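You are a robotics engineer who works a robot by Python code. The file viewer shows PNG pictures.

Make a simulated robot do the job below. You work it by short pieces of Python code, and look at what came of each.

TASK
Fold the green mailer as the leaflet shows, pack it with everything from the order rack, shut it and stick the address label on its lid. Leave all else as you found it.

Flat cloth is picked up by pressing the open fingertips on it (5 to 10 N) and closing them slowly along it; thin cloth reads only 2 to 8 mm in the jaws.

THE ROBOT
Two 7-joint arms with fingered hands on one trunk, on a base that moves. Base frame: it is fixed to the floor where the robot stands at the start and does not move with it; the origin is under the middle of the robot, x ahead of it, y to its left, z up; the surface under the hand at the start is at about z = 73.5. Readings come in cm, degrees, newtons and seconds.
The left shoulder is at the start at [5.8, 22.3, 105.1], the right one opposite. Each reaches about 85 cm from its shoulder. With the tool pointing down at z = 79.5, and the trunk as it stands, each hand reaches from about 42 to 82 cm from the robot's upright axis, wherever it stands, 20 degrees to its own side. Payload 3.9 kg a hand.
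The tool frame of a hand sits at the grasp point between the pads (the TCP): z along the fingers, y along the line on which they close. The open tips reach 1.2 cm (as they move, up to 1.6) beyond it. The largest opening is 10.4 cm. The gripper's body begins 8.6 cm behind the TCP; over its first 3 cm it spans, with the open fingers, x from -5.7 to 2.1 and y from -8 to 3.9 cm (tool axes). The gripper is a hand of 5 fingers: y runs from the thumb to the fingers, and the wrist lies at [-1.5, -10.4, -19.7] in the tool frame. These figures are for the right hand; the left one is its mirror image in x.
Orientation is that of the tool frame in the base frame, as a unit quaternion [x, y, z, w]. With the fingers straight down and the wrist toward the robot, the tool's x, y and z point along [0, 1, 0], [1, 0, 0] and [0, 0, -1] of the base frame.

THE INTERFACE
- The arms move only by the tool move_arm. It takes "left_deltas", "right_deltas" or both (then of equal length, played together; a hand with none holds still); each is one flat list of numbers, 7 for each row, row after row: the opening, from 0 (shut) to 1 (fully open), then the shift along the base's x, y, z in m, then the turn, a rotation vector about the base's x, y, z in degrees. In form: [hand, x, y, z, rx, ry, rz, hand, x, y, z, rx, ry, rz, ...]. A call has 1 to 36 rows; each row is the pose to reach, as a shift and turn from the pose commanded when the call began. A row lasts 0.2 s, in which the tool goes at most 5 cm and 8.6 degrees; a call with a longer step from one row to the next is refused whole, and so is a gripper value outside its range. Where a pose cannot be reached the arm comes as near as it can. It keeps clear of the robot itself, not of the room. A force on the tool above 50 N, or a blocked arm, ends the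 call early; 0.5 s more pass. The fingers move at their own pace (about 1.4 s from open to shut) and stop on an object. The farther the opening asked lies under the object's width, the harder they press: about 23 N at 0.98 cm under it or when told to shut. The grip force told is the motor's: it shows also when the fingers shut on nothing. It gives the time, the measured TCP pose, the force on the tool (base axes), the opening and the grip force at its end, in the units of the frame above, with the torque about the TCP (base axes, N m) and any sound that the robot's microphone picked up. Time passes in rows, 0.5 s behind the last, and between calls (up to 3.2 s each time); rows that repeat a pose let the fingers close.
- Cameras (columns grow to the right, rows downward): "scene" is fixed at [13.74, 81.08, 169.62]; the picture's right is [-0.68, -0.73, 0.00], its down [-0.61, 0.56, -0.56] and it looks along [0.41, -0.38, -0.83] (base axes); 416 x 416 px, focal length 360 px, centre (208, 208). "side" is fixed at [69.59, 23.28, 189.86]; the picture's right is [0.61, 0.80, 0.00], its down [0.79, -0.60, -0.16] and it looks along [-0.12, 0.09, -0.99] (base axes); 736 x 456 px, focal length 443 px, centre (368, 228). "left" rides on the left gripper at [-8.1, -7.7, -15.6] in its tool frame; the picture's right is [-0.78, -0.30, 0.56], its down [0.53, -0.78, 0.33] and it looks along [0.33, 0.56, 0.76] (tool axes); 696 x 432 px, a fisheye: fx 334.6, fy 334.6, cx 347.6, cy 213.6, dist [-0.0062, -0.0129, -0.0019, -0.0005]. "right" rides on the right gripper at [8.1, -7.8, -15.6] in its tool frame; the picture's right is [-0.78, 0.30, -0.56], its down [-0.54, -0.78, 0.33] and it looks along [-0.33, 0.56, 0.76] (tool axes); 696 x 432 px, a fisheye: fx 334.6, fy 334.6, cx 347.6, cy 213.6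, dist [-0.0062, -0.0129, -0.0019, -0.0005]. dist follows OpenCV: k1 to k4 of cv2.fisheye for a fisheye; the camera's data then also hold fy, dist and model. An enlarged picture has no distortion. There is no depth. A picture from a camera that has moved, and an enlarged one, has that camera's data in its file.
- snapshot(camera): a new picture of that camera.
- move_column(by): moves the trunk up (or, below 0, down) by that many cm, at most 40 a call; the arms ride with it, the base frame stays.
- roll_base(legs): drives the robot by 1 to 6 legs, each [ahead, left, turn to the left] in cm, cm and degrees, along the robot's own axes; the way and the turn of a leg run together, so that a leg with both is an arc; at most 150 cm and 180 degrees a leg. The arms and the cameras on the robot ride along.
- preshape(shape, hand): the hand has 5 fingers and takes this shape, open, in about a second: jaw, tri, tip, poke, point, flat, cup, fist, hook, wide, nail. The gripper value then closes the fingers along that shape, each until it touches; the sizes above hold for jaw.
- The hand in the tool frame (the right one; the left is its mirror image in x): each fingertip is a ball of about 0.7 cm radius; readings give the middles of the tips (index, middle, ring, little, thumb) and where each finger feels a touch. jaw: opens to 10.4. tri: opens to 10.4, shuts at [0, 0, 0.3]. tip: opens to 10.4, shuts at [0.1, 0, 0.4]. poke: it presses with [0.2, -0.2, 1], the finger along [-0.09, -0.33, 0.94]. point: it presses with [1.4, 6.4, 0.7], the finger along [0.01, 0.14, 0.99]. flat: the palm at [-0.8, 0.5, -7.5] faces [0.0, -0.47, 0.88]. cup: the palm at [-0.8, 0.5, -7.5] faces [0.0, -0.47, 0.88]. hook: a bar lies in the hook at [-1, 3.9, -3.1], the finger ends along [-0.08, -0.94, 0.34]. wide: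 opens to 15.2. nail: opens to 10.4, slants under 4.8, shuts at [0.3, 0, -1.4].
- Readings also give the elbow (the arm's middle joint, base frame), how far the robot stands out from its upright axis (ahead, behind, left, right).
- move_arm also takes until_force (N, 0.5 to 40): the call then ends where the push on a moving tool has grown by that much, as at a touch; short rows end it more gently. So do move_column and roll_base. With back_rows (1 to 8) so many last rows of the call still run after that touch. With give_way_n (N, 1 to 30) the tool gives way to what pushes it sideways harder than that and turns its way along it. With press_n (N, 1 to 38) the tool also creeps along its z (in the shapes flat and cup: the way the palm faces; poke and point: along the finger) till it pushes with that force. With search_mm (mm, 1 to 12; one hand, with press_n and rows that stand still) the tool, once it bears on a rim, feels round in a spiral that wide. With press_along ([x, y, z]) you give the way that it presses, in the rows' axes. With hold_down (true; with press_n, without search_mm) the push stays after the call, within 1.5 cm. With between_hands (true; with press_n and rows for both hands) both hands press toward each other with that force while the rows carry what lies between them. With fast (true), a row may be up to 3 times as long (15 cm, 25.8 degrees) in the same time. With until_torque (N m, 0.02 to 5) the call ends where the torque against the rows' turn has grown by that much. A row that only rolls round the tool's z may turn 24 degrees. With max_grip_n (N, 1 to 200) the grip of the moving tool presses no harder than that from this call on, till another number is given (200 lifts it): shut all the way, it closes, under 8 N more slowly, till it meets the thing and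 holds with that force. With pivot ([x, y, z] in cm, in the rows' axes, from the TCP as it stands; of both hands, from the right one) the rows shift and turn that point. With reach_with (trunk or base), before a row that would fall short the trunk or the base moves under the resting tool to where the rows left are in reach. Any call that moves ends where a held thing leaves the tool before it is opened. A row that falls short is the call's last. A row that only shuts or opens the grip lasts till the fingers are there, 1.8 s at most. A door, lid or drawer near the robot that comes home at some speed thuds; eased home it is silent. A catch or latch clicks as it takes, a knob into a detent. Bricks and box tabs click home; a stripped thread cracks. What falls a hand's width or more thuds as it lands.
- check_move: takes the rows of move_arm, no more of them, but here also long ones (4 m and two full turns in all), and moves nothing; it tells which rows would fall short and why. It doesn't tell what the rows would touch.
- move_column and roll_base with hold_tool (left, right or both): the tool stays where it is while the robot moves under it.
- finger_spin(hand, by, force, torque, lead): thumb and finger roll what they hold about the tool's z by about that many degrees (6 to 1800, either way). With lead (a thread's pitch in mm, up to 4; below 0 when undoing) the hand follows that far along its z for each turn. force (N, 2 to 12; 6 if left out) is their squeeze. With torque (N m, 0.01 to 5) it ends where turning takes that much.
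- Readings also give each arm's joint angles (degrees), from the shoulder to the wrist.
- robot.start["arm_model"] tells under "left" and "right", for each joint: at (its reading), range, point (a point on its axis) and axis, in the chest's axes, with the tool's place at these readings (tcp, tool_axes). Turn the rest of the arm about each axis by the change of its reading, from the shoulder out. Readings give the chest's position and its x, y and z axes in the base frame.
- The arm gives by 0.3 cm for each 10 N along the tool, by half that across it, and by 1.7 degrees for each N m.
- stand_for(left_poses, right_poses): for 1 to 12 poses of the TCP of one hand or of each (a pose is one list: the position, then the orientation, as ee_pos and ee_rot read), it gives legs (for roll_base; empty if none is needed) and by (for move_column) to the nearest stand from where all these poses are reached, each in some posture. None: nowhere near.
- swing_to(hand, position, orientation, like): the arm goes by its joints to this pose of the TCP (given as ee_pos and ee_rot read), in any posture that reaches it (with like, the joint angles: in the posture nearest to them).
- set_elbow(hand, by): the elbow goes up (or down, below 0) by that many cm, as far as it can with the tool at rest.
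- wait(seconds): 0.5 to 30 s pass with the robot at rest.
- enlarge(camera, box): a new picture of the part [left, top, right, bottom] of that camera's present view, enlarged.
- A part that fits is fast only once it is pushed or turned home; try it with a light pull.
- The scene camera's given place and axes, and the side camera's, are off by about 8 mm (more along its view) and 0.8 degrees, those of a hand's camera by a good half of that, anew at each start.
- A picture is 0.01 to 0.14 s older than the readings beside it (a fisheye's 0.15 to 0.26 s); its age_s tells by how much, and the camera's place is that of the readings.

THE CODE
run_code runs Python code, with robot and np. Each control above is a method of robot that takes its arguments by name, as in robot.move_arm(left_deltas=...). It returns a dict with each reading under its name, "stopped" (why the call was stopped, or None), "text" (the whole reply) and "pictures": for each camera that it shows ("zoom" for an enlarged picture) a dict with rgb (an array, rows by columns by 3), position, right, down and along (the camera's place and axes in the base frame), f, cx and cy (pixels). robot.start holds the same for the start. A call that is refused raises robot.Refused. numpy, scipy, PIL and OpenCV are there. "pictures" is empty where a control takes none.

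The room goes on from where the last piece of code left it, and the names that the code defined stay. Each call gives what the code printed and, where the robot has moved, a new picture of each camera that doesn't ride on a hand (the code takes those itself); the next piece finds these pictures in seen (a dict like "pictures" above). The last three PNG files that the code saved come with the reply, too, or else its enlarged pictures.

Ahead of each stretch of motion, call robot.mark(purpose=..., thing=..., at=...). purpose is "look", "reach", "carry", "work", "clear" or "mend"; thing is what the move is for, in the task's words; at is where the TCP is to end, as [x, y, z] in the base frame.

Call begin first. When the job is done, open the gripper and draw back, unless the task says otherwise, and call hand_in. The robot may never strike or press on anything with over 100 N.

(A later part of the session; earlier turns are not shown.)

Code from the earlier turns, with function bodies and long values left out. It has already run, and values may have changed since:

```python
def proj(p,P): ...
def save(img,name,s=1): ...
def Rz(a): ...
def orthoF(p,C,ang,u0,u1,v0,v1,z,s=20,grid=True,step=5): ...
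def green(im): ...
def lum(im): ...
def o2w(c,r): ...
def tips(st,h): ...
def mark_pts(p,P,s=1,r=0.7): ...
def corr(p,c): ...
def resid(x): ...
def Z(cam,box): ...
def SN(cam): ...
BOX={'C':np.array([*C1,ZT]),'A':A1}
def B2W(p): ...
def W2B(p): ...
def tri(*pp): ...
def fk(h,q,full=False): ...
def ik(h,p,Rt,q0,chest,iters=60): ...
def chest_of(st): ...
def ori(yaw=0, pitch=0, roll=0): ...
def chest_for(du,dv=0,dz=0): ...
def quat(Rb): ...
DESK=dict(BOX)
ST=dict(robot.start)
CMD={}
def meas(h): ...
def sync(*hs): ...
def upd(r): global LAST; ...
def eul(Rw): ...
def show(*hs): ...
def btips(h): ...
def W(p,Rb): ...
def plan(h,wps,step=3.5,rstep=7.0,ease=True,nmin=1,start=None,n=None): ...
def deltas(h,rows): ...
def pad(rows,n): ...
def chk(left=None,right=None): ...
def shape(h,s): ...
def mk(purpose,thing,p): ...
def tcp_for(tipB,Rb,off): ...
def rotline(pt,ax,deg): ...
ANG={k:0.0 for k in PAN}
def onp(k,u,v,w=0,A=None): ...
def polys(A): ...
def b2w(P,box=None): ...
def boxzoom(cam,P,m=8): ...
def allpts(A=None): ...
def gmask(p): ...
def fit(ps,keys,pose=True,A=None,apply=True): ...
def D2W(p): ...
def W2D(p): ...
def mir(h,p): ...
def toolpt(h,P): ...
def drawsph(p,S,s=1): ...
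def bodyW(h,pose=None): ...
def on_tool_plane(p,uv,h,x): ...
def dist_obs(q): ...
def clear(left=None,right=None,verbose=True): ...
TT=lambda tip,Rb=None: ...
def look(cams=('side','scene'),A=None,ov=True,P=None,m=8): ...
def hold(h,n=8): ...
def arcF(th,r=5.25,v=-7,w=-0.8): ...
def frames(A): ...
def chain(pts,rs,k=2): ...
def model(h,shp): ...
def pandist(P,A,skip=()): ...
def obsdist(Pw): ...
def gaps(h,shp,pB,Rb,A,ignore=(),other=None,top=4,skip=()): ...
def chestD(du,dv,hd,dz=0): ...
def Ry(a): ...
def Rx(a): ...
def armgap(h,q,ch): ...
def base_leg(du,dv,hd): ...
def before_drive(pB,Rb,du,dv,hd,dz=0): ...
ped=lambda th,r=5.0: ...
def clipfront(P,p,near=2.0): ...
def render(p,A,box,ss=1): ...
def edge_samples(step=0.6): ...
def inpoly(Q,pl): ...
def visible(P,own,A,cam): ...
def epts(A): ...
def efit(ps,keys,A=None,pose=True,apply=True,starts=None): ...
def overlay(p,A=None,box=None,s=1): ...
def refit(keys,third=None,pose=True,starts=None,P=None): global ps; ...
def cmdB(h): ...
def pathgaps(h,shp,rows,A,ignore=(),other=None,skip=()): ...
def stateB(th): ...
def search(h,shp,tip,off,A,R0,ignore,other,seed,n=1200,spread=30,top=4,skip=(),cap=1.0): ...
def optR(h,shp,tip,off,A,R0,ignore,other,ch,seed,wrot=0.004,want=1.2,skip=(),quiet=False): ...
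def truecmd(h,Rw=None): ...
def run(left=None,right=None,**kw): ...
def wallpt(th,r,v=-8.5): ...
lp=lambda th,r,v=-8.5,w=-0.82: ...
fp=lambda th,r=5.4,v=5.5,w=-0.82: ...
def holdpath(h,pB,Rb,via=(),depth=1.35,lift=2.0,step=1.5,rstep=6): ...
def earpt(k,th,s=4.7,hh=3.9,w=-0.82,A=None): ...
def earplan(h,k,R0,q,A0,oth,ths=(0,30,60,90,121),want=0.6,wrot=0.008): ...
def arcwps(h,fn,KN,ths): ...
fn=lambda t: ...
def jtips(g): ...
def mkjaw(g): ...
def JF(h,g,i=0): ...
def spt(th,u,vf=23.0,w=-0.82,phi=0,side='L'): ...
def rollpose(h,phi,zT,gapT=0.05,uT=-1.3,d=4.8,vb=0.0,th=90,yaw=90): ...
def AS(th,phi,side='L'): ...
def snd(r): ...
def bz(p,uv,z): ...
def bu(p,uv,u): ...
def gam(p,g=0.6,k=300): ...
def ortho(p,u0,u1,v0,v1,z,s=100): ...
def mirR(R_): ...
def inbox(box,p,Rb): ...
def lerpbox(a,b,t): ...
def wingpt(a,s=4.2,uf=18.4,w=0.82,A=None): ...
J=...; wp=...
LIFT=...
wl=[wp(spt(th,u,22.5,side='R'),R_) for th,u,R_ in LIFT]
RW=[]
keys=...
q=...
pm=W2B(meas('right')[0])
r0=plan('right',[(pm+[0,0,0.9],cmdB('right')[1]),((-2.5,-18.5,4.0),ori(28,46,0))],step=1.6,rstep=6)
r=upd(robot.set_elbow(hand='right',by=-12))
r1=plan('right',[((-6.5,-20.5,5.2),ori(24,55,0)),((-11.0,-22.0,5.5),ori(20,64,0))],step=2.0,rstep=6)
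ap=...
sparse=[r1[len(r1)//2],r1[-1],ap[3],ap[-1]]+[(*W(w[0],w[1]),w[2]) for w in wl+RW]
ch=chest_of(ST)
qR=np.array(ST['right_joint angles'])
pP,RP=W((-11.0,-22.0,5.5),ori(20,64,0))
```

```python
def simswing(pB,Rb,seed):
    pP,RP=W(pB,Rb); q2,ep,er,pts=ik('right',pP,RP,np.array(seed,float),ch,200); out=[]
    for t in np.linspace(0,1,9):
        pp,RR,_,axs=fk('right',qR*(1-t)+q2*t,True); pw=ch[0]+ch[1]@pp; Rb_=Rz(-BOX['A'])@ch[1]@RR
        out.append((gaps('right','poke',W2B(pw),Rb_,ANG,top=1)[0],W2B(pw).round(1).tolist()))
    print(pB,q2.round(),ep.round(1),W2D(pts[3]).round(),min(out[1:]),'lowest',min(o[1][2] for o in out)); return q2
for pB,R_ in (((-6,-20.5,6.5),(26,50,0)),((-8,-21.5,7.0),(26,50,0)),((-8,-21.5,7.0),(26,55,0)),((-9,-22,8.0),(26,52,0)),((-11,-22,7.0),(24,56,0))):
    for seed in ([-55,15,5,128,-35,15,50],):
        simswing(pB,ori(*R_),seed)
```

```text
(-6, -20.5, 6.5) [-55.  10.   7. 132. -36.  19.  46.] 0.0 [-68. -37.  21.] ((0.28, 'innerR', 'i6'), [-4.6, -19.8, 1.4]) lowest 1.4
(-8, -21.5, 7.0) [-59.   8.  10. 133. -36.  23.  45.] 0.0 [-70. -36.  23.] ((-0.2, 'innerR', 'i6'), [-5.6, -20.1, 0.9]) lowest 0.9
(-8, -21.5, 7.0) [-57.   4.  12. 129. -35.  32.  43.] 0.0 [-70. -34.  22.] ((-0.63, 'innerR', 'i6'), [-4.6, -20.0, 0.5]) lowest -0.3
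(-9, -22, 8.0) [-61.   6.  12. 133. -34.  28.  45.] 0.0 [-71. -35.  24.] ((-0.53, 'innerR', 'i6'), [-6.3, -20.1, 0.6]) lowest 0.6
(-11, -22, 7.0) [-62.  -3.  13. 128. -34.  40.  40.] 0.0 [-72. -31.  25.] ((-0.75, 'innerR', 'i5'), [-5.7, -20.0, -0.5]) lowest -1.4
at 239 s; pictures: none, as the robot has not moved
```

```python
r1=plan('right',[((-7.5,-20.8,6.3),ori(28,44,0)),((-12.0,-22.5,7.0),ori(27,42,0))],step=2.2,rstep=6)
if 'every row' in chk(None,r1):
    r=run(None,r1); show()
    ch=chest_of(ST); qR=np.array(ST['right_joint angles'])
    for pB,R_ in (((-12,-22,5.0),(22,56,0)),((-11.5,-22,4.0),(20,62,0))):
        q2=simswing(pB,ori(*R_),[-55,5,5,120,-30,35,40])
```

```text
check: every row is in reach
right fingertips at the last pose, as now bent (base frame): [[42.3, 2.8, 80.2], [40.2, -0.2, 83.7], [40.5, -2.0, 84.1], [40.8, -3.4, 84.5], [39.7, 1.3, 83.3]]
t 241.6 stopped: None {'left_touch': [[-0.47, 0.43, 1.07], None, None, None, None], "right joints allow a turn about the tool's z of": [60.0, -80.0]}
left B [1.97 2.13 1.09] ypr [-70.3  19.6  -0.2] F [-6.2  5.8 23.1] w 0.0 gf 0.0 q [  65   42 -100  106  -88   16  144]
right B [-11.97 -22.53   6.92] ypr [26.8 41.9  0.1] F [0.  0.1 0.1] w 0.0 gf 0.2 q [ -66   60  -17  137 -106  -46  125]
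(-12, -22, 5.0) [-61.  -3.  11. 123. -28.  41.  32.] 0.0 [-72. -31.  25.] ((5.99, 'innerR', 'i6'), [-12.6, -23.8, 2.8]) lowest -3.2
(-11.5, -22, 4.0) [-57.  -6.  12. 116. -26.  50.  29.] 0.0 [-71. -28.  23.] ((5.23, 'sideR', 'i6'), [-12.5, -20.0, 0.5]) lowest -4.9
at 242 s; pictures: scene, side
```

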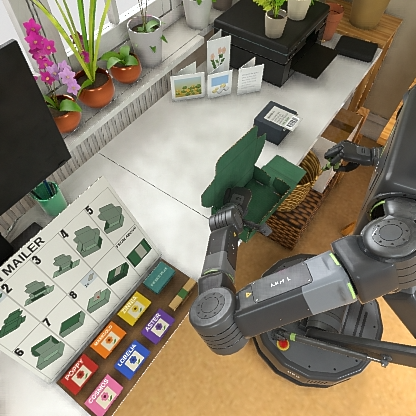

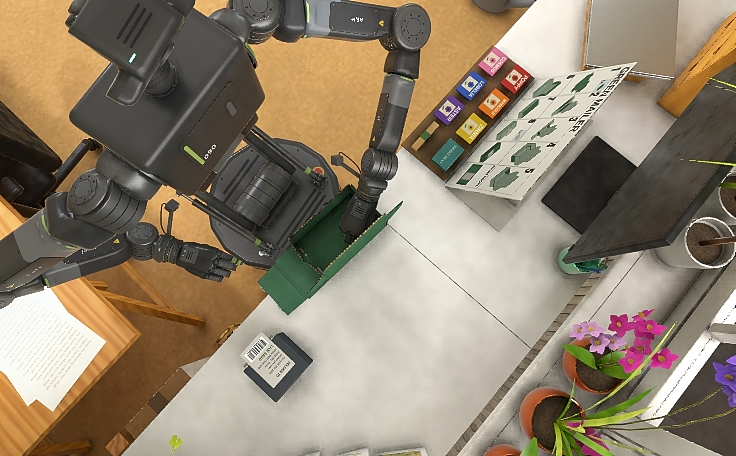

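```python
pB=np.array([-11.8,-22,4.0]); Rb=ori(20,62,0)
q2=simswing(pB,Rb,[-55,5,5,120,-30,35,40])
mk('reach','under the right side panel',pB)
try:
    r=upd(robot.swing_to(hand='right',position=list(B2W(pB)),orientation=quat(Rb),like=[float(x) for x in q2])); CMD['right']=W(pB,Rb); show()
    shape('right','jaw')
    ap=plan('right',[wp((-9.8,-22.2,3.5),(16,69,0)),wp((-9.0,-22.2,-1.2),(13,75,0)),wp((-7.4,-22.2,-2.8),(12,77,0)),wp((-4.9,-22.2,-2.7),(12,77,0))],step=1.8,rstep=6)
    LIFT[0]=(0,-4.9,(12,77,0)); LIFT[1]=(10,-4.85,(13,76,0)); LIFT[2]=(20,-4.8,(17,73,0)); wl=[wp(spt(th,u,22.5,side='R'),R_) for th,u,R_ in LIFT]
    sparse=[ap[3],ap[-1]]+[(*W(w[0],w[1]),w[2]) for w in wl+RW]
    c_=chk(None,sparse); refit(['front','back','lid','wingR','earFR','earBR'])
except robot.Refused as e: print('refused',e)
```

```text
[-11.8 -22.    4. ] [-57.  -6.  12. 116. -26.  50.  29.] 0.0 [-71. -28.  23.] ((5.48, 'sideR', 'i6'), [-12.8, -19.9, 0.5]) lowest -4.9
t 244.8 stopped: None {'left_touch': [[-0.48, 0.63, 1.14], None, None, None, None]}
left B [1.91 2.13 0.89] ypr [-70.3  19.7  -0.1] F [-4.1  3.8 19.9] w 0.0 gf 0.1 q [  66   42 -100  106  -89   15  145]
right B [-11.75 -21.99   4.05] ypr [20.1 62.   0. ] F [0.9 0.4 0. ] w 0.0 gf 0.1 q [-58  -1   9 116 -18  48  22]
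right jaw [[0.73, 5.67, 0.27], [-1.12, 5.28, 0.37], [-2.66, 5.25, 0.08], [-4.37, 4.89, -1.53], [-0.05, -5.86, 0.21]] 9.51
check: every row is in reach
right fingertips at the last pose, as now bent (base frame): [[49.6, 21.7, 76.2], [51.3, 21.7, 76.0], [52.9, 22.0, 76.4], [54.5, 21.8, 78.1], [52.1, 10.3, 75.0]]
efit 0.099 box in desk frame [-13.58  -2.15   0.  ] -5.2 {'front': 83, 'back': 92, 'lid': -4, 'wingR': -4, 'earFR': 83, 'earBR': 86}
at 246 s; pictures: scene, side, z1.png, z2.png
```

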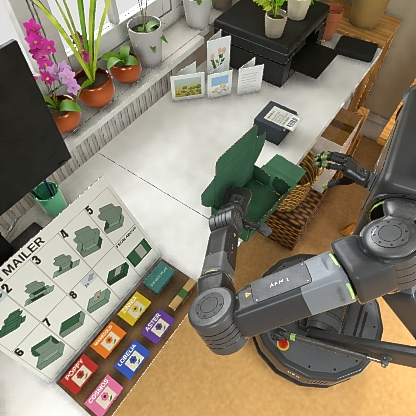

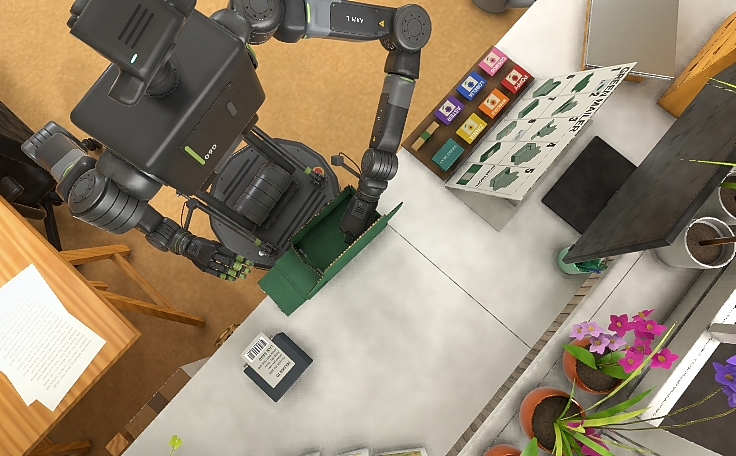

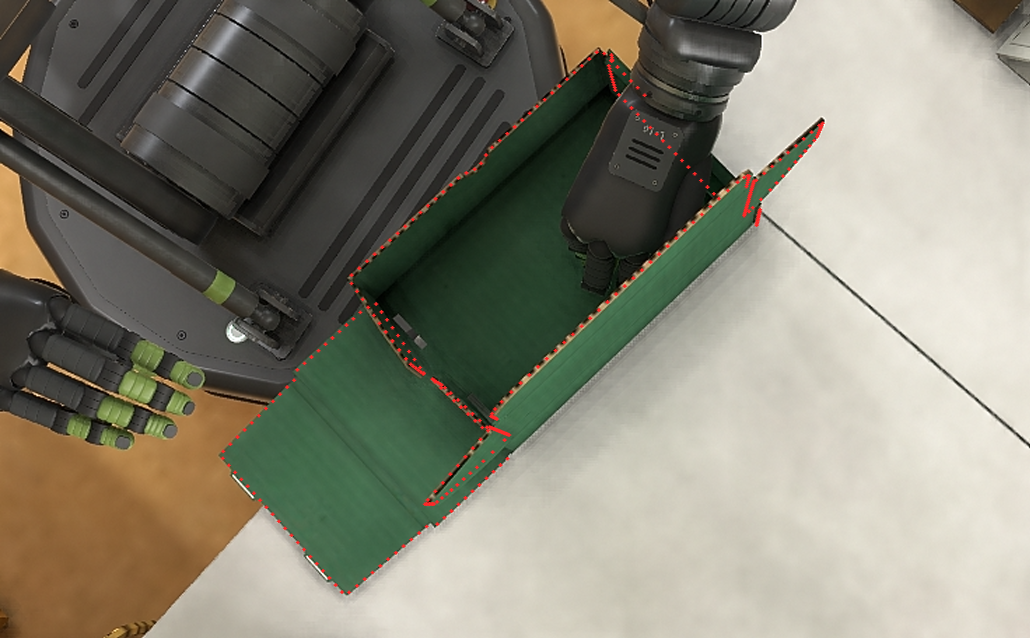

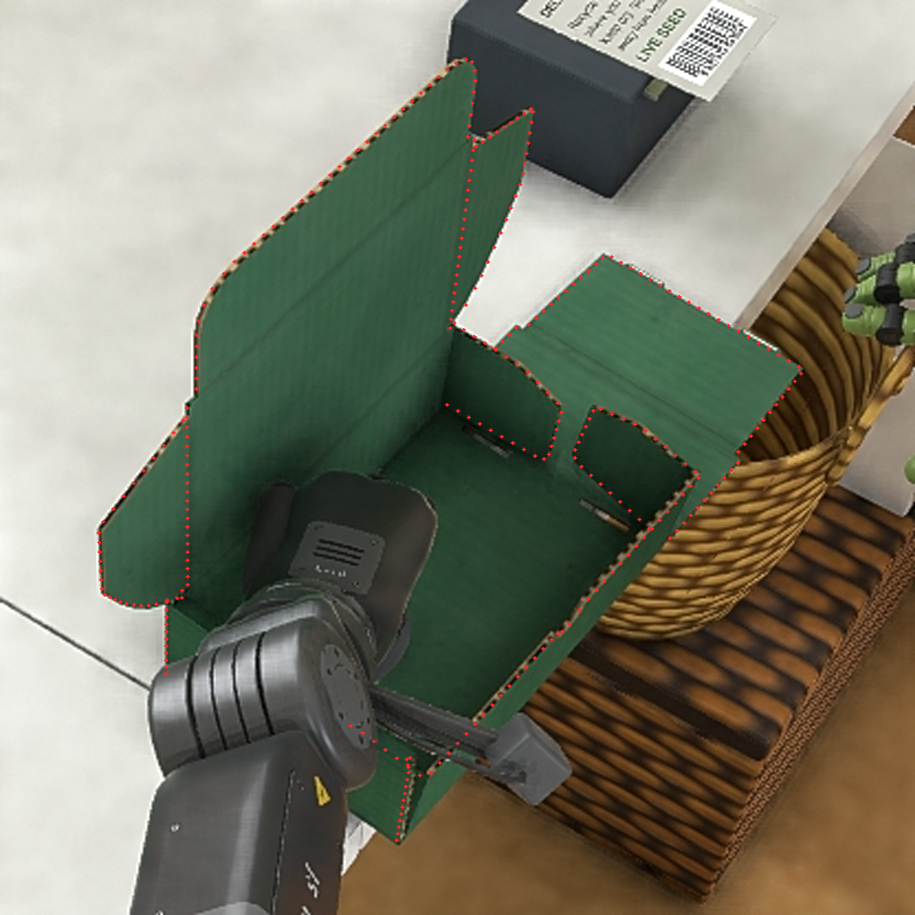

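```python
oth=('left','poke',W2B(meas('left')[0]),cmdB('left')[1]); show()
ap=plan('right',[wp((-9.8,-22.2,3.5),(18,69,0)),wp((-9.0,-22.2,-1.2),(15,75,0)),wp((-7.4,-22.2,-2.8),(14,77,0)),wp((-4.6,-22.2,-2.9),(14,77,0))],step=1.8,rstep=6)
LIFT=[(0,-4.6,(14,77,0)),(10,-4.6,(15,76,0)),(20,-4.6,(19,73,0)),(35,-4.6,(32,67,0)),(50,-4.5,(50,60,0)),(62,-3.9,(65,55,0)),(74,-2.9,(78,50,0)),(84,-2.1,(86,46,0))]
wl=[wp(spt(th,u,22.5,side='R'),R_) for th,u,R_ in LIFT]
print(pathgaps('right',J,ap[2:],ANG))
for (th,u,R_),w in zip(LIFT,wl): print(th,gaps('right',J,w[0],w[1],dict(ANG,sideR=th),(),oth,3))
li=plan('right',wl,step=1.5,rstep=6,start=ap[-1]); clear(None,ap+li)
if 'every row' in chk(None,ap+li):
    mk('reach','under the right side panel',W2B(ap[-1][0]))
    r=run(None,ap); show(); print(btips('right').round(1))
    if not r['stopped'] and np.linalg.norm(ST['right_wrist_force'])<4:
        mk('work','raise the right side wall',W2B(li[-1][0]))
        r=run(None,li); show(); print(btips('right').round(1))
        ANG.update(sideR=81,spineR=6,innerR=6)
        refit(['sideR','spineR','back','lid','wingR']); save(SN('right')['rgb'],'z3.png',1.4)
```

```text
t 245.7 stopped: None {'left_touch': [[-0.42, 0.63, 1.12], None, None, None, None]}
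left B [1.13 2.23 0.89] ypr [-67.   19.7  -0.1] F [-3.4  4.4 21.5] w 0.0 gf 0.1 q [  66   42 -100  106  -89   15  145]
right B [-11.09 -22.63   4.05] ypr [23.5 61.9 -0. ] F [-0.4  0.8  0. ] w 9.51 gf 0.0 q [-58  -1   9 116 -18  48  22]
[(0.4, 'innerR', 'm3', 8), (1.68, 'desk', 'm6', 8), (3.71, 'spineR', 'i4', 8), (4.27, 'sideR', 'i4', 8), (8.84, 'disp', 'r6', 8)]
0 [(-0.77, 'innerR', 'm5'), (1.71, 'desk', 'm6'), (3.64, 'spineR', 'i5')]
10 [(-0.64, 'innerR', 'i5'), (2.02, 'desk', 'm6'), (3.68, 'spineR', 'i6')]
20 [(-0.62, 'innerR', 'i5'), (3.29, 'desk', 'm6'), (3.68, 'spineR', 'i6')]
35 [(-0.76, 'innerR', 'i4'), (3.68, 'spineR', 'i6'), (4.15, 'desk', 't6')]
50 [(-0.55, 'innerR', 'i4'), (3.68, 'spineR', 'i6'), (4.27, 'sideR', 'i6')]
62 [(-0.12, 'innerR', 'i4'), (3.68, 'spineR', 'i6'), (4.27, 'sideR', 'i6')]
74 [(0.02, 'innerR', 'i6'), (3.68, 'spineR', 'i6'), (4.27, 'sideR', 'i6')]
84 [(0.02, 'innerR', 'i6'), (3.43, 'wingR', 'l6'), (3.68, 'spineR', 'i6')]
left end q [ 54.  42. -86. 104. -94.  24. 143.] elbow D [-33.  40.  24.] ikerr 0.0
right end q [ -5.  70. -29. 116. -20.  37.  63.] elbow D [-39. -58.  28.] ikerr 0.0
near: {} arms (22.5, 28, 5, 6)
check: every row is in reach
right fingertips at the last pose, as now bent (base frame): [[50.5, 15.3, 86.8], [52.2, 15.3, 86.7], [53.8, 15.2, 86.9], [55.5, 13.7, 88.0], [51.4, 7.1, 78.5]]
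t 248.5 stopped: None {'left_touch': [[-0.43, 0.72, 1.11], None, None, None, None], "right joints allow a turn about the tool's z of": [80.0, -290.0]}
left B [1.15 2.2  0.89] ypr [-67.   19.7  -0.1] F [-3.2  3.2 21.6] w 0.0 gf 0.0 q [  66   42 -100  106  -89   15  146]
right B [ -5.63 -23.11  -6.07] ypr [14.1 77.  -0.2] F [-0.3 -0.1  0.2] w 5.77 gf 0.1 q [-32  11 -10  77  14  75  -8]
[[ -4.6 -22.3  -2.7]
 [ -4.2 -23.8  -2.6]
 [ -4.2 -25.6  -2.6]
 [ -5.  -27.4  -2. ]
 [ -6.1 -23.2  -9.6]]
t 252.5 stopped: None {'left_touch': [[-0.36, 0.66, 1.13], None, None, None, None], 'right_touch': [[1.03, 3.75, 1.16], None, None, None, None], "right joints allow a turn about the tool's z of": [80.0, -190.0]}
left B [1.21 2.14 1.07] ypr [-67.   19.7  -0.1] F [-3.2  4.5 21.8] w 0.0 gf 0.1 q [  66   42 -100  106  -90   15  146]
right B [ -1.57 -15.93   9.32] ypr [86.1 46.2  0.2] F [-0.1  0.2  0. ] w 5.79 gf 0.0 q [  1  74 -38 117  -9  36  54]
[[ -2.  -13.1  11.6]
 [ -0.3 -13.2  11.6]
 [  1.4 -13.6  11.9]
 [  2.9 -14.5  12.9]
 [ -1.8 -18.1   6.5]]
efit 0.108 box in desk frame [-13.56  -1.99   0.  ] -5.5 {'sideR': 77, 'spineR': 7, 'back': 93, 'lid': -5, 'wingR': -8}
at 253 s; pictures: scene, side, z1.png, z2.png, z3.png
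```

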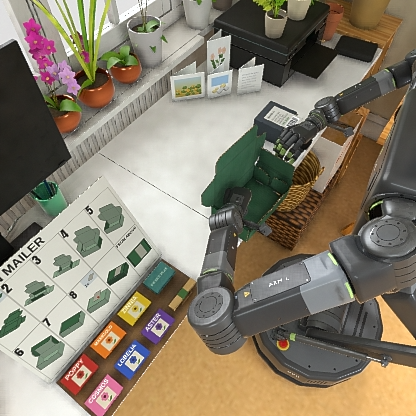

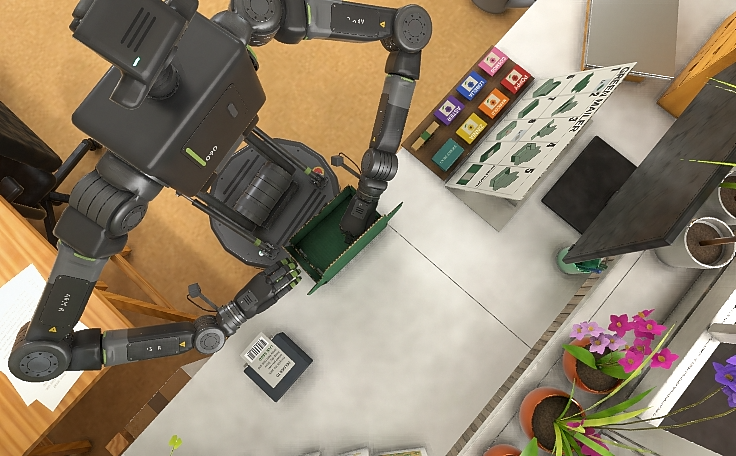

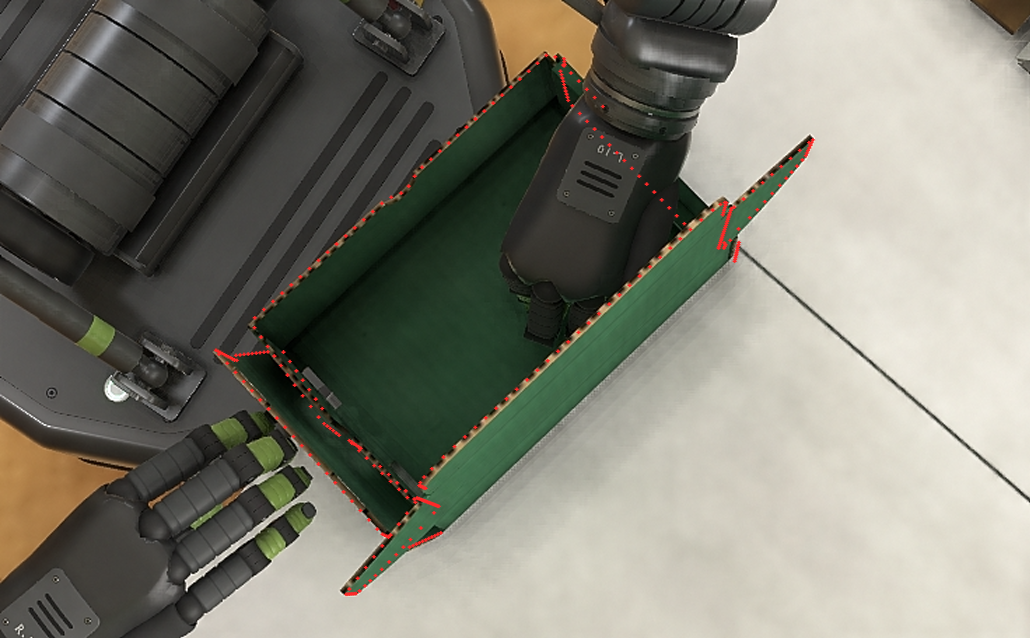

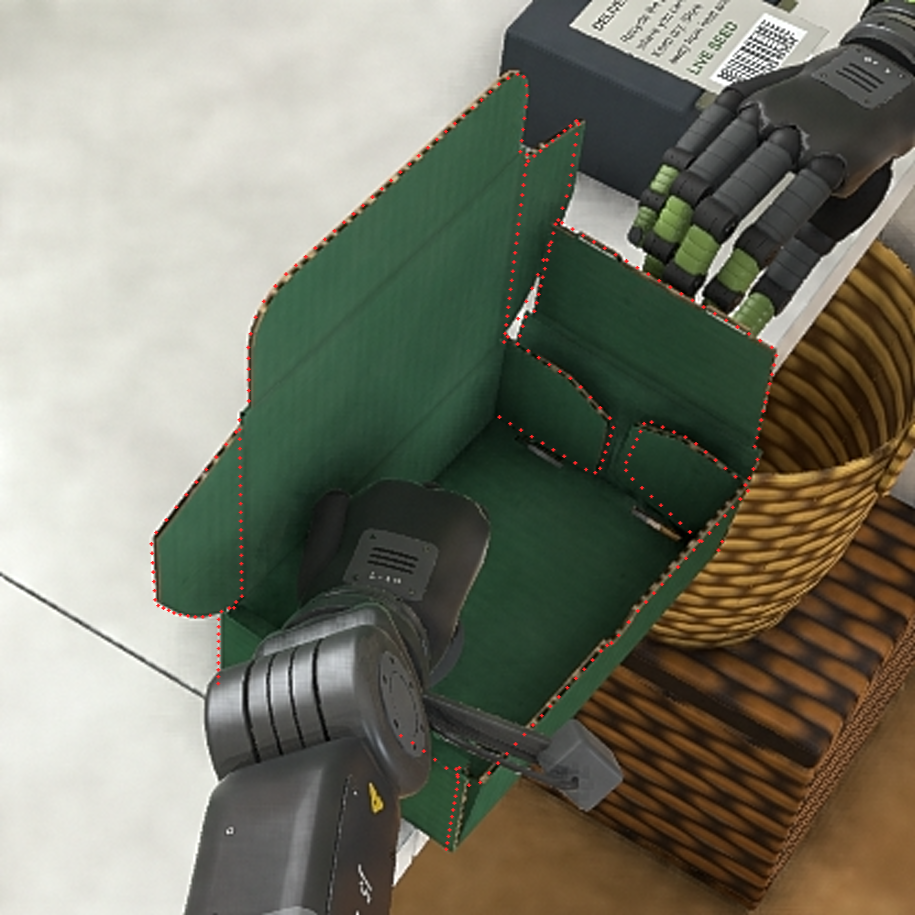

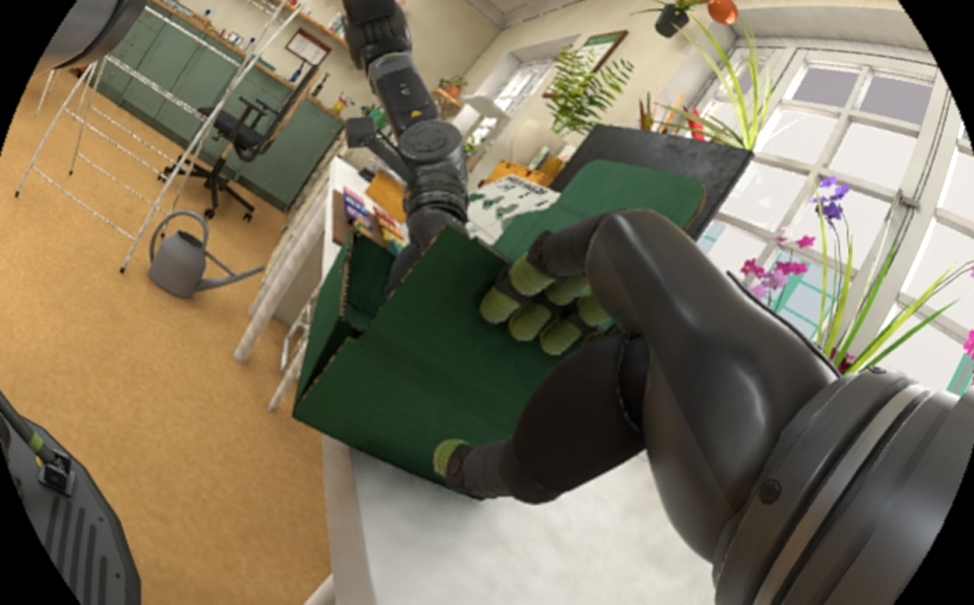

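```python
RW=[]
for phi,zT,gp in ((0,7.0,5.2),(20,6.6,3.6),(45,6.0,2.0),(70,5.2,0.85),(90,4.5,0.35),(115,3.9,0.2),(135,3.3,0.15),(150,2.7,0.15),(160,2.1,0.15)):
    pB,Rb,g_,pt=rollpose('right',phi,zT,gp,d=4.7 if phi<150 else (4.9 if phi==150 else 5.1)); RW.append((pB,Rb,min(g_,0.57) if phi<80 else g_)); print(phi,pB.round(1),round(pt),round(g_,2))
a=plan('right',RW,step=0.85,rstep=4.5); print(len(a)); clear(None,a)
if 'every row' in chk(None,a):
    mk('work','roll the right inner panel over',W2B(a[-1][0]))
    r=run(None,a); show(); snd(r); print(btips('right').round(2))
    pL=SN('left'); save(pL['rgb'],'z1.png',1.4); save(gam(Z('side',[280,225,350,295]),0.7),'z2.png',1.3); save(SN('right')['rgb'],'z3.png',1.4)
```

```text
0 [ -1.3 -14.4   9.9] 45 0.55
20 [ -1.3 -12.7   9.7] 47 0.59
45 [ -1.3 -10.9   8.9] 43 0.6
70 [-1.3 -9.5  7.8] 37 0.58
90 [-1.3 -8.9  6.6] 30 0.55
115 [-1.3 -8.8  5.2] 19 0.47
135 [-1.3 -9.   4.1] 11 0.38
150 [-1.3 -9.4  3.2] 6 0.31
160 [-1.3 -9.7  2.6] 5 0.24
18
left end q [ 56.  42. -88. 105. -94.  22. 145.] elbow D [-32.  40.  24.] ikerr 0.0
right end q [  62.   58.  -92.  123. -113.   34.  168.] elbow D [-23. -52.  30.] ikerr 0.0
near: {('right', 'disp'): (3.9, 4, 0)} arms (9.7, 16, 5, 6)
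check: every row is in reach
right fingertips at the last pose, as now bent (base frame): [[50.1, 20.7, 76.0], [51.7, 20.8, 76.0], [53.3, 20.9, 76.4], [54.9, 21.2, 77.6], [51.3, 13.6, 75.5]]
t 256.7 stopped: None {'left_touch': [[-0.43, 0.68, 1.1], None, None, None, None], 'right_touch': [[0.56, 1.85, 0.6], None, None, None, [0.04, -1.31, 0.24]], "right joints allow a turn about the tool's z of": [0.0, -280.0]}
left B [1.18 2.04 1.06] ypr [-66.7  19.7  -0.1] F [-3.7  3.7 21.5] w 0.0 gf 0.0 q [  66   42 -100  106  -89   15  145]
right B [-1.23 -9.74  2.71] ypr [90.1  5.2  0.1] F [-0.5  0.6  2.6] w 3.38 gf 7.2 q [  67   58  -98  124 -113   31  170]
SOUND []
[[ -1.87  -7.45   2.55]
 [ -0.12  -7.28   2.62]
 [  1.51  -7.28   2.97]
 [  3.01  -7.65   4.05]
 [ -1.35 -11.68   2.43]]
at 257 s; pictures: scene, side, z1.png, z2.png, z3.png
```

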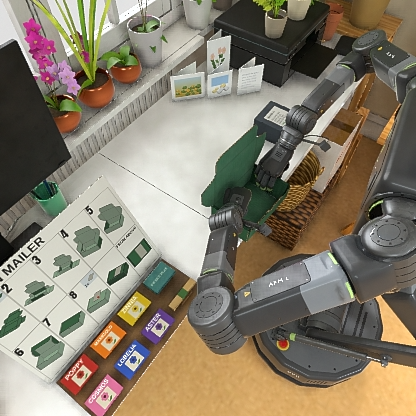

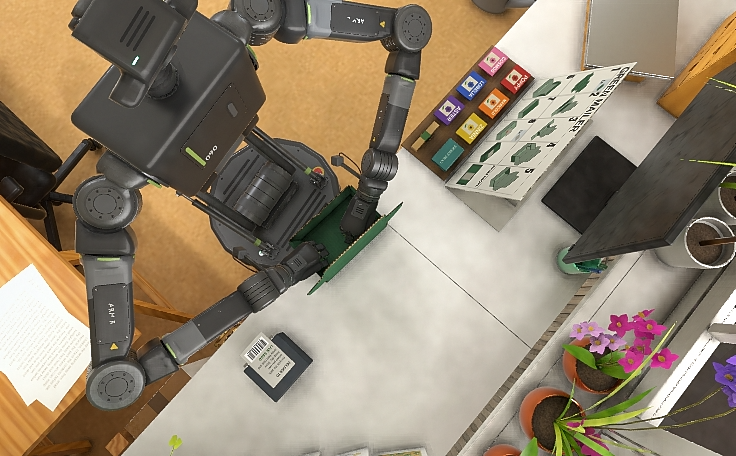

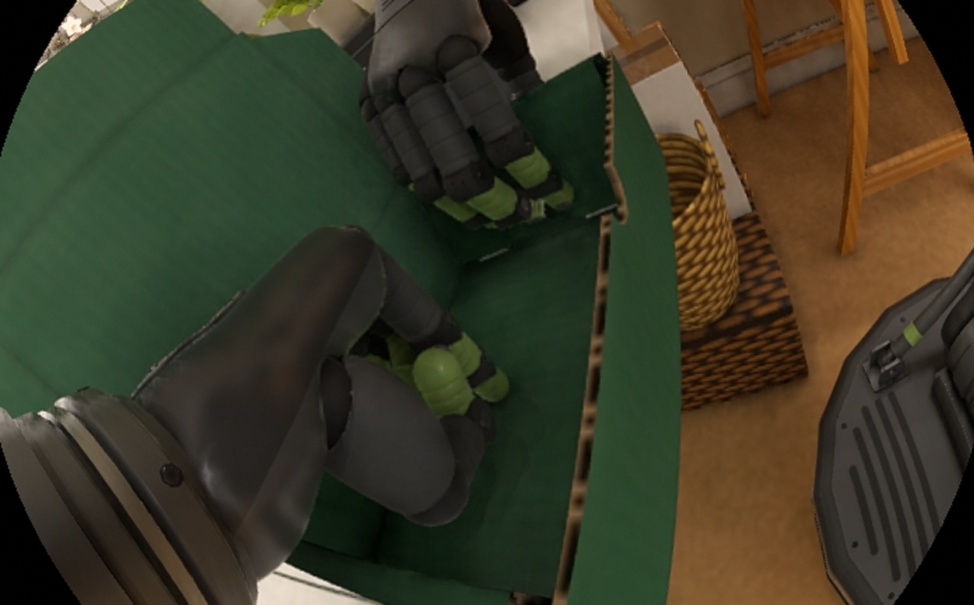

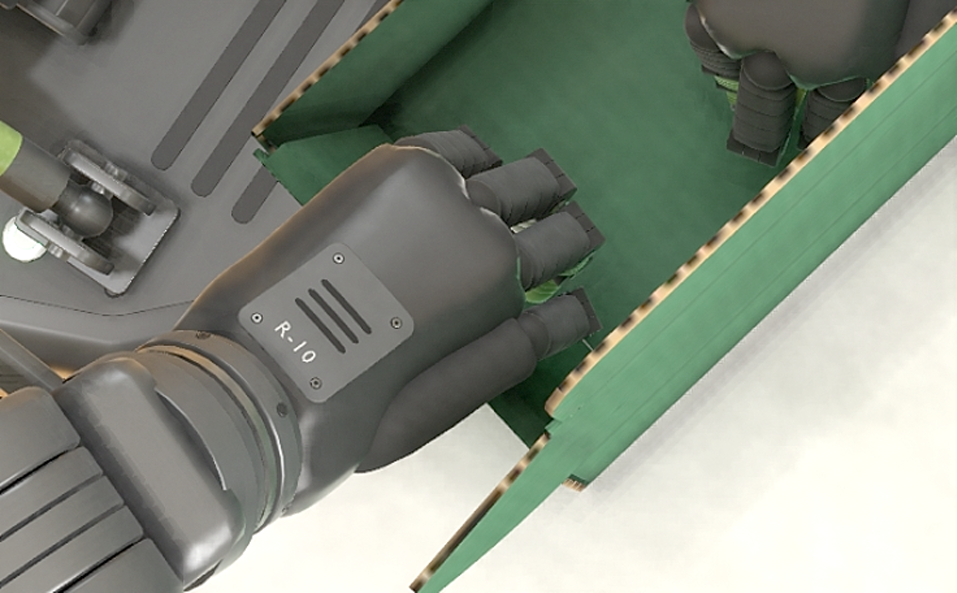

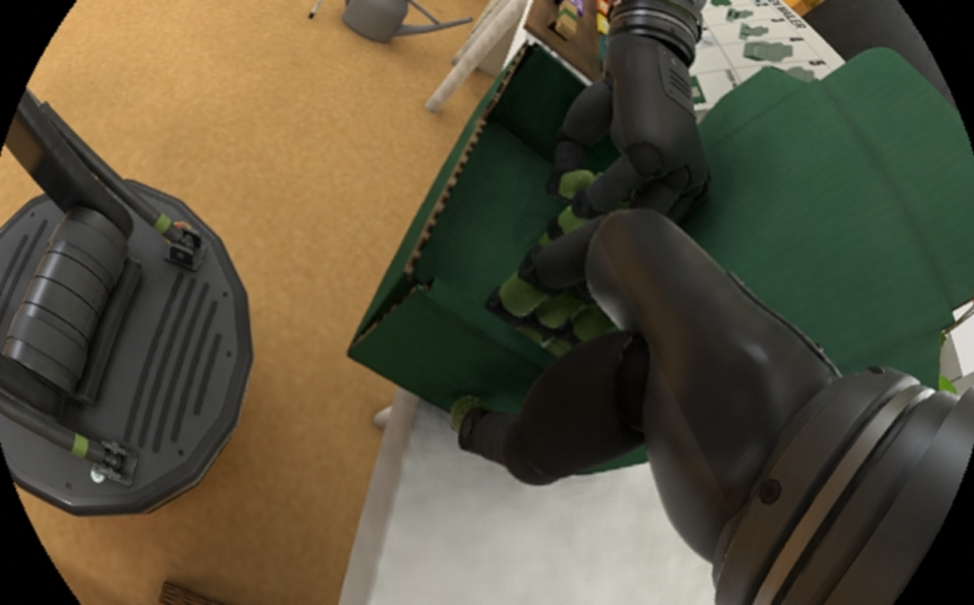

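```python
pc,Rc=cmdB('right'); Rp=ori(91,2,0)
a=[(*W(pc+[0,-0.1,-0.25],Rc),0.38),(*W((-1.3,-10.25,2.2),ori(90.5,3.5,0)),0.0),(*W((-1.3,-10.6,2.25),Rp),0.0),(*W((-1.3,-10.72,2.3),Rp),0.0)]; a+= [a[-1]]*2
if 'every row' in chk(None,a):
    mk('work','lock the right inner panel in its slots',(-1.3,-10.72,2.2))
    r=run(None,a); show(); snd(r); print(btips('right').round(2), r['right_fingertips'])
    save(gam(Z('left',[335,115,455,200]),0.7),'z1.png',1.4)
```

```text
check: every row is in reach
right fingertips at the last pose, as now bent (base frame): [[50.3, 17.8, 75.6], [52.0, 18.1, 75.6], [53.5, 18.8, 75.9], [55.2, 18.4, 77.1], [51.2, 14.5, 75.6]]
t 258.8 stopped: None {'left_mean force': [-4.48, 3.81, 22.04], 'left_touch': [[-0.39, 0.67, 1.15], None, None, None, None], 'right_mean force': [0.64, 1.08, 1.76], 'right_touch': [[0.62, 0.72, 0.29], [-1.12, 0.74, 0.13], [-2.88, 0.71, -0.14], [-4.26, 0.78, -1.22], [0.06, -0.18, 0.09]], "right joints allow a turn about the tool's z of": [0.0, -280.0]}
left B [1.21 1.99 1.06] ypr [-66.7  19.7  -0.1] F [-3.6  3.5 22.7] w 0.0 gf 0.1 q [  66   42 -100  106  -89   15  145]
right B [ -1.33 -10.81   2.31] ypr [91.   2.4  0.1] F [2.  0.1 2. ] w 1.38 gf 22.4 q [  68   59  -99  124 -112   34  169]
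SOUND []
[[ -1.98  -9.58   2.07]
 [ -0.31  -9.59   2.28]
 [  1.39  -9.47   2.46]
 [  2.94  -9.46   3.55]
 [ -1.41 -11.48   2.25]] [[0.63, 1.23, 0.29], [-1.04, 1.2, 0.08], [-2.74, 1.3, -0.1], [-4.29, 1.33, -1.19], [0.09, -0.67, 0.03]]
at 259 s; pictures: scene, side, z1.png
```

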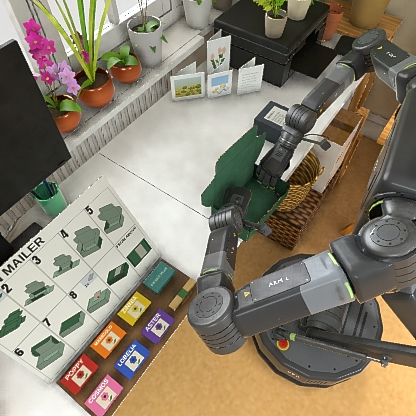

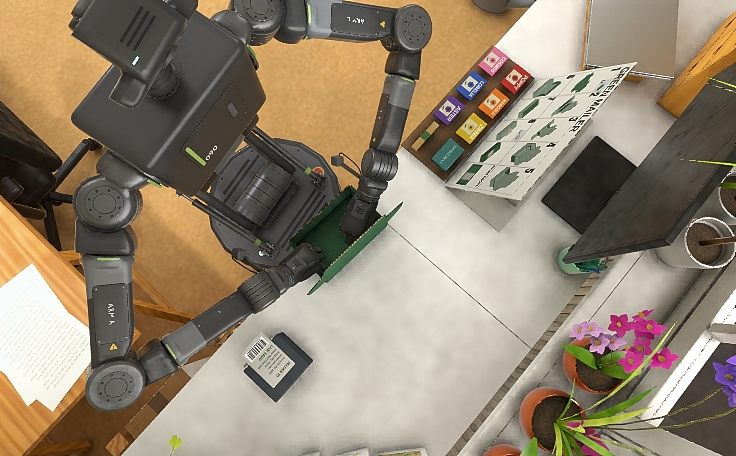

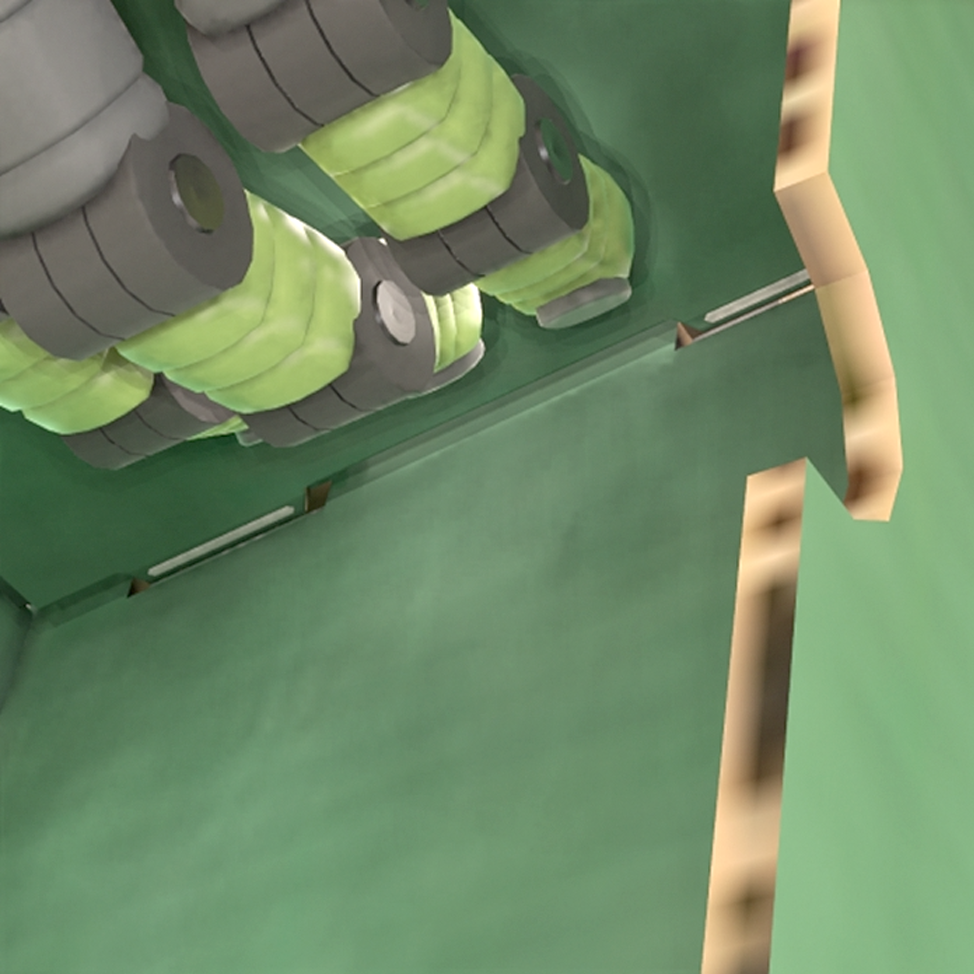

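```python
ANG.update(sideR=90,spineR=70,innerR=111,earFR=90,earBR=90)
BOXA=dict(BOX); BOXB={'C':D2W(np.array([-8.6,0.5,0])),'A':DESK['A']+5.0}
pl=W2B(meas('left')[0])+[0,0,0.75]; Rl=cmdB('left')[1]; pr,Rr=cmdB('right')
print(gaps('left','poke',pl,Rl,ANG,('i6','i5','i4')))
l0=plan('left',[(pl,Rl)],n=3,ease=False); r0=[(*CMD['right'],0.0)]*3
ts=(0.33,0.66,1.0)
l1=plan('left',[inbox(lerpbox(BOXA,BOXB,t),pl,Rl) for t in ts],start=l0[-1],n=11)
r1=plan('right',[(*inbox(lerpbox(BOXA,BOXB,t),pr+[0,0,0.05],Rr),0.0) for t in ts],start=r0[-1],n=11)
clear(l0+l1,r0+r1)
if 'every row' in chk(l0+l1,r0+r1):
    mk('carry','slide the mailer back onto the desk',W2B(r1[-1][0]))
    r=run(l0+l1,r0+r1); BOX.update(BOXB); snd(r)
    refit([]); refit(['front','back','lid']); show(); print(btips('right').round(2))
    save(gam(Z('left',[335,115,455,200]),0.7),'z3.png',1.2)
```

```text
[(0.11, 'back', 'l2'), (0.19, 'lid', 'l1'), (1.19, 'innerL', 'b9'), (1.19, 'spineL', 'b9')]
left end q [  53.   43.  -80.  103. -106.   25.  159.] elbow D [-33.  40.  24.] ikerr 0.0
right end q [ 62.  48. -82. 105. -90.  48. 138.] elbow D [-20. -47.  28.] ikerr 0.0
near: {} arms (9.8, 2, 5, 6)
check: every row is in reach
left fingertips at the last pose, as now bent (base frame): [[56.4, 32.1, 75.0], [55.8, 34.5, 79.7], [56.6, 36.0, 80.3], [57.4, 37.0, 80.9], [54.8, 33.4, 79.1]]
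right fingertips at the last pose, as now bent (base frame): [[56.5, 20.6, 75.6], [58.2, 21.1, 75.7], [59.7, 21.7, 76.0], [61.2, 22.1, 77.1], [57.6, 18.9, 75.8]]
SOUND []
efit 0.121 box in desk frame [-7.98  0.23  0.  ] 2.3 {}
efit 0.107 box in desk frame [-7.98  0.24  0.  ] 2.5 {'front': 83, 'back': 95, 'lid': -7}
t 262.8 stopped: None {'right_touch': [[0.57, 0.66, 0.26], [-1.01, 0.47, 0.19], [-2.56, 0.62, -0.05], None, [0.09, -0.25, 0.08]], "left joints allow a turn about the tool's z of": [0.0, 0.0], "right joints allow a turn about the tool's z of": [20.0, -340.0]}
left B [0.31 2.36 1.91] ypr [-64.2  18.7  -0.2] F [0.4 1.1 0.1] w 0.0 gf 0.1 q [  59   44  -88  105 -108   21  165]
right B [ -1.23 -10.62   2.42] ypr [93.4  1.8  0.2] F [-1.5 -1.4  2.3] w 1.19 gf 22.9 q [ 73  49 -97 106 -84  40 138]
[[ -1.94  -9.51   2.09]
 [ -0.35  -9.46   2.23]
 [  1.39  -9.27   2.55]
 [  2.91  -9.29   3.74]
 [ -1.25 -11.35   2.29]]
at 263 s; pictures: scene, side, z1.png, z2.png, z3.png
```

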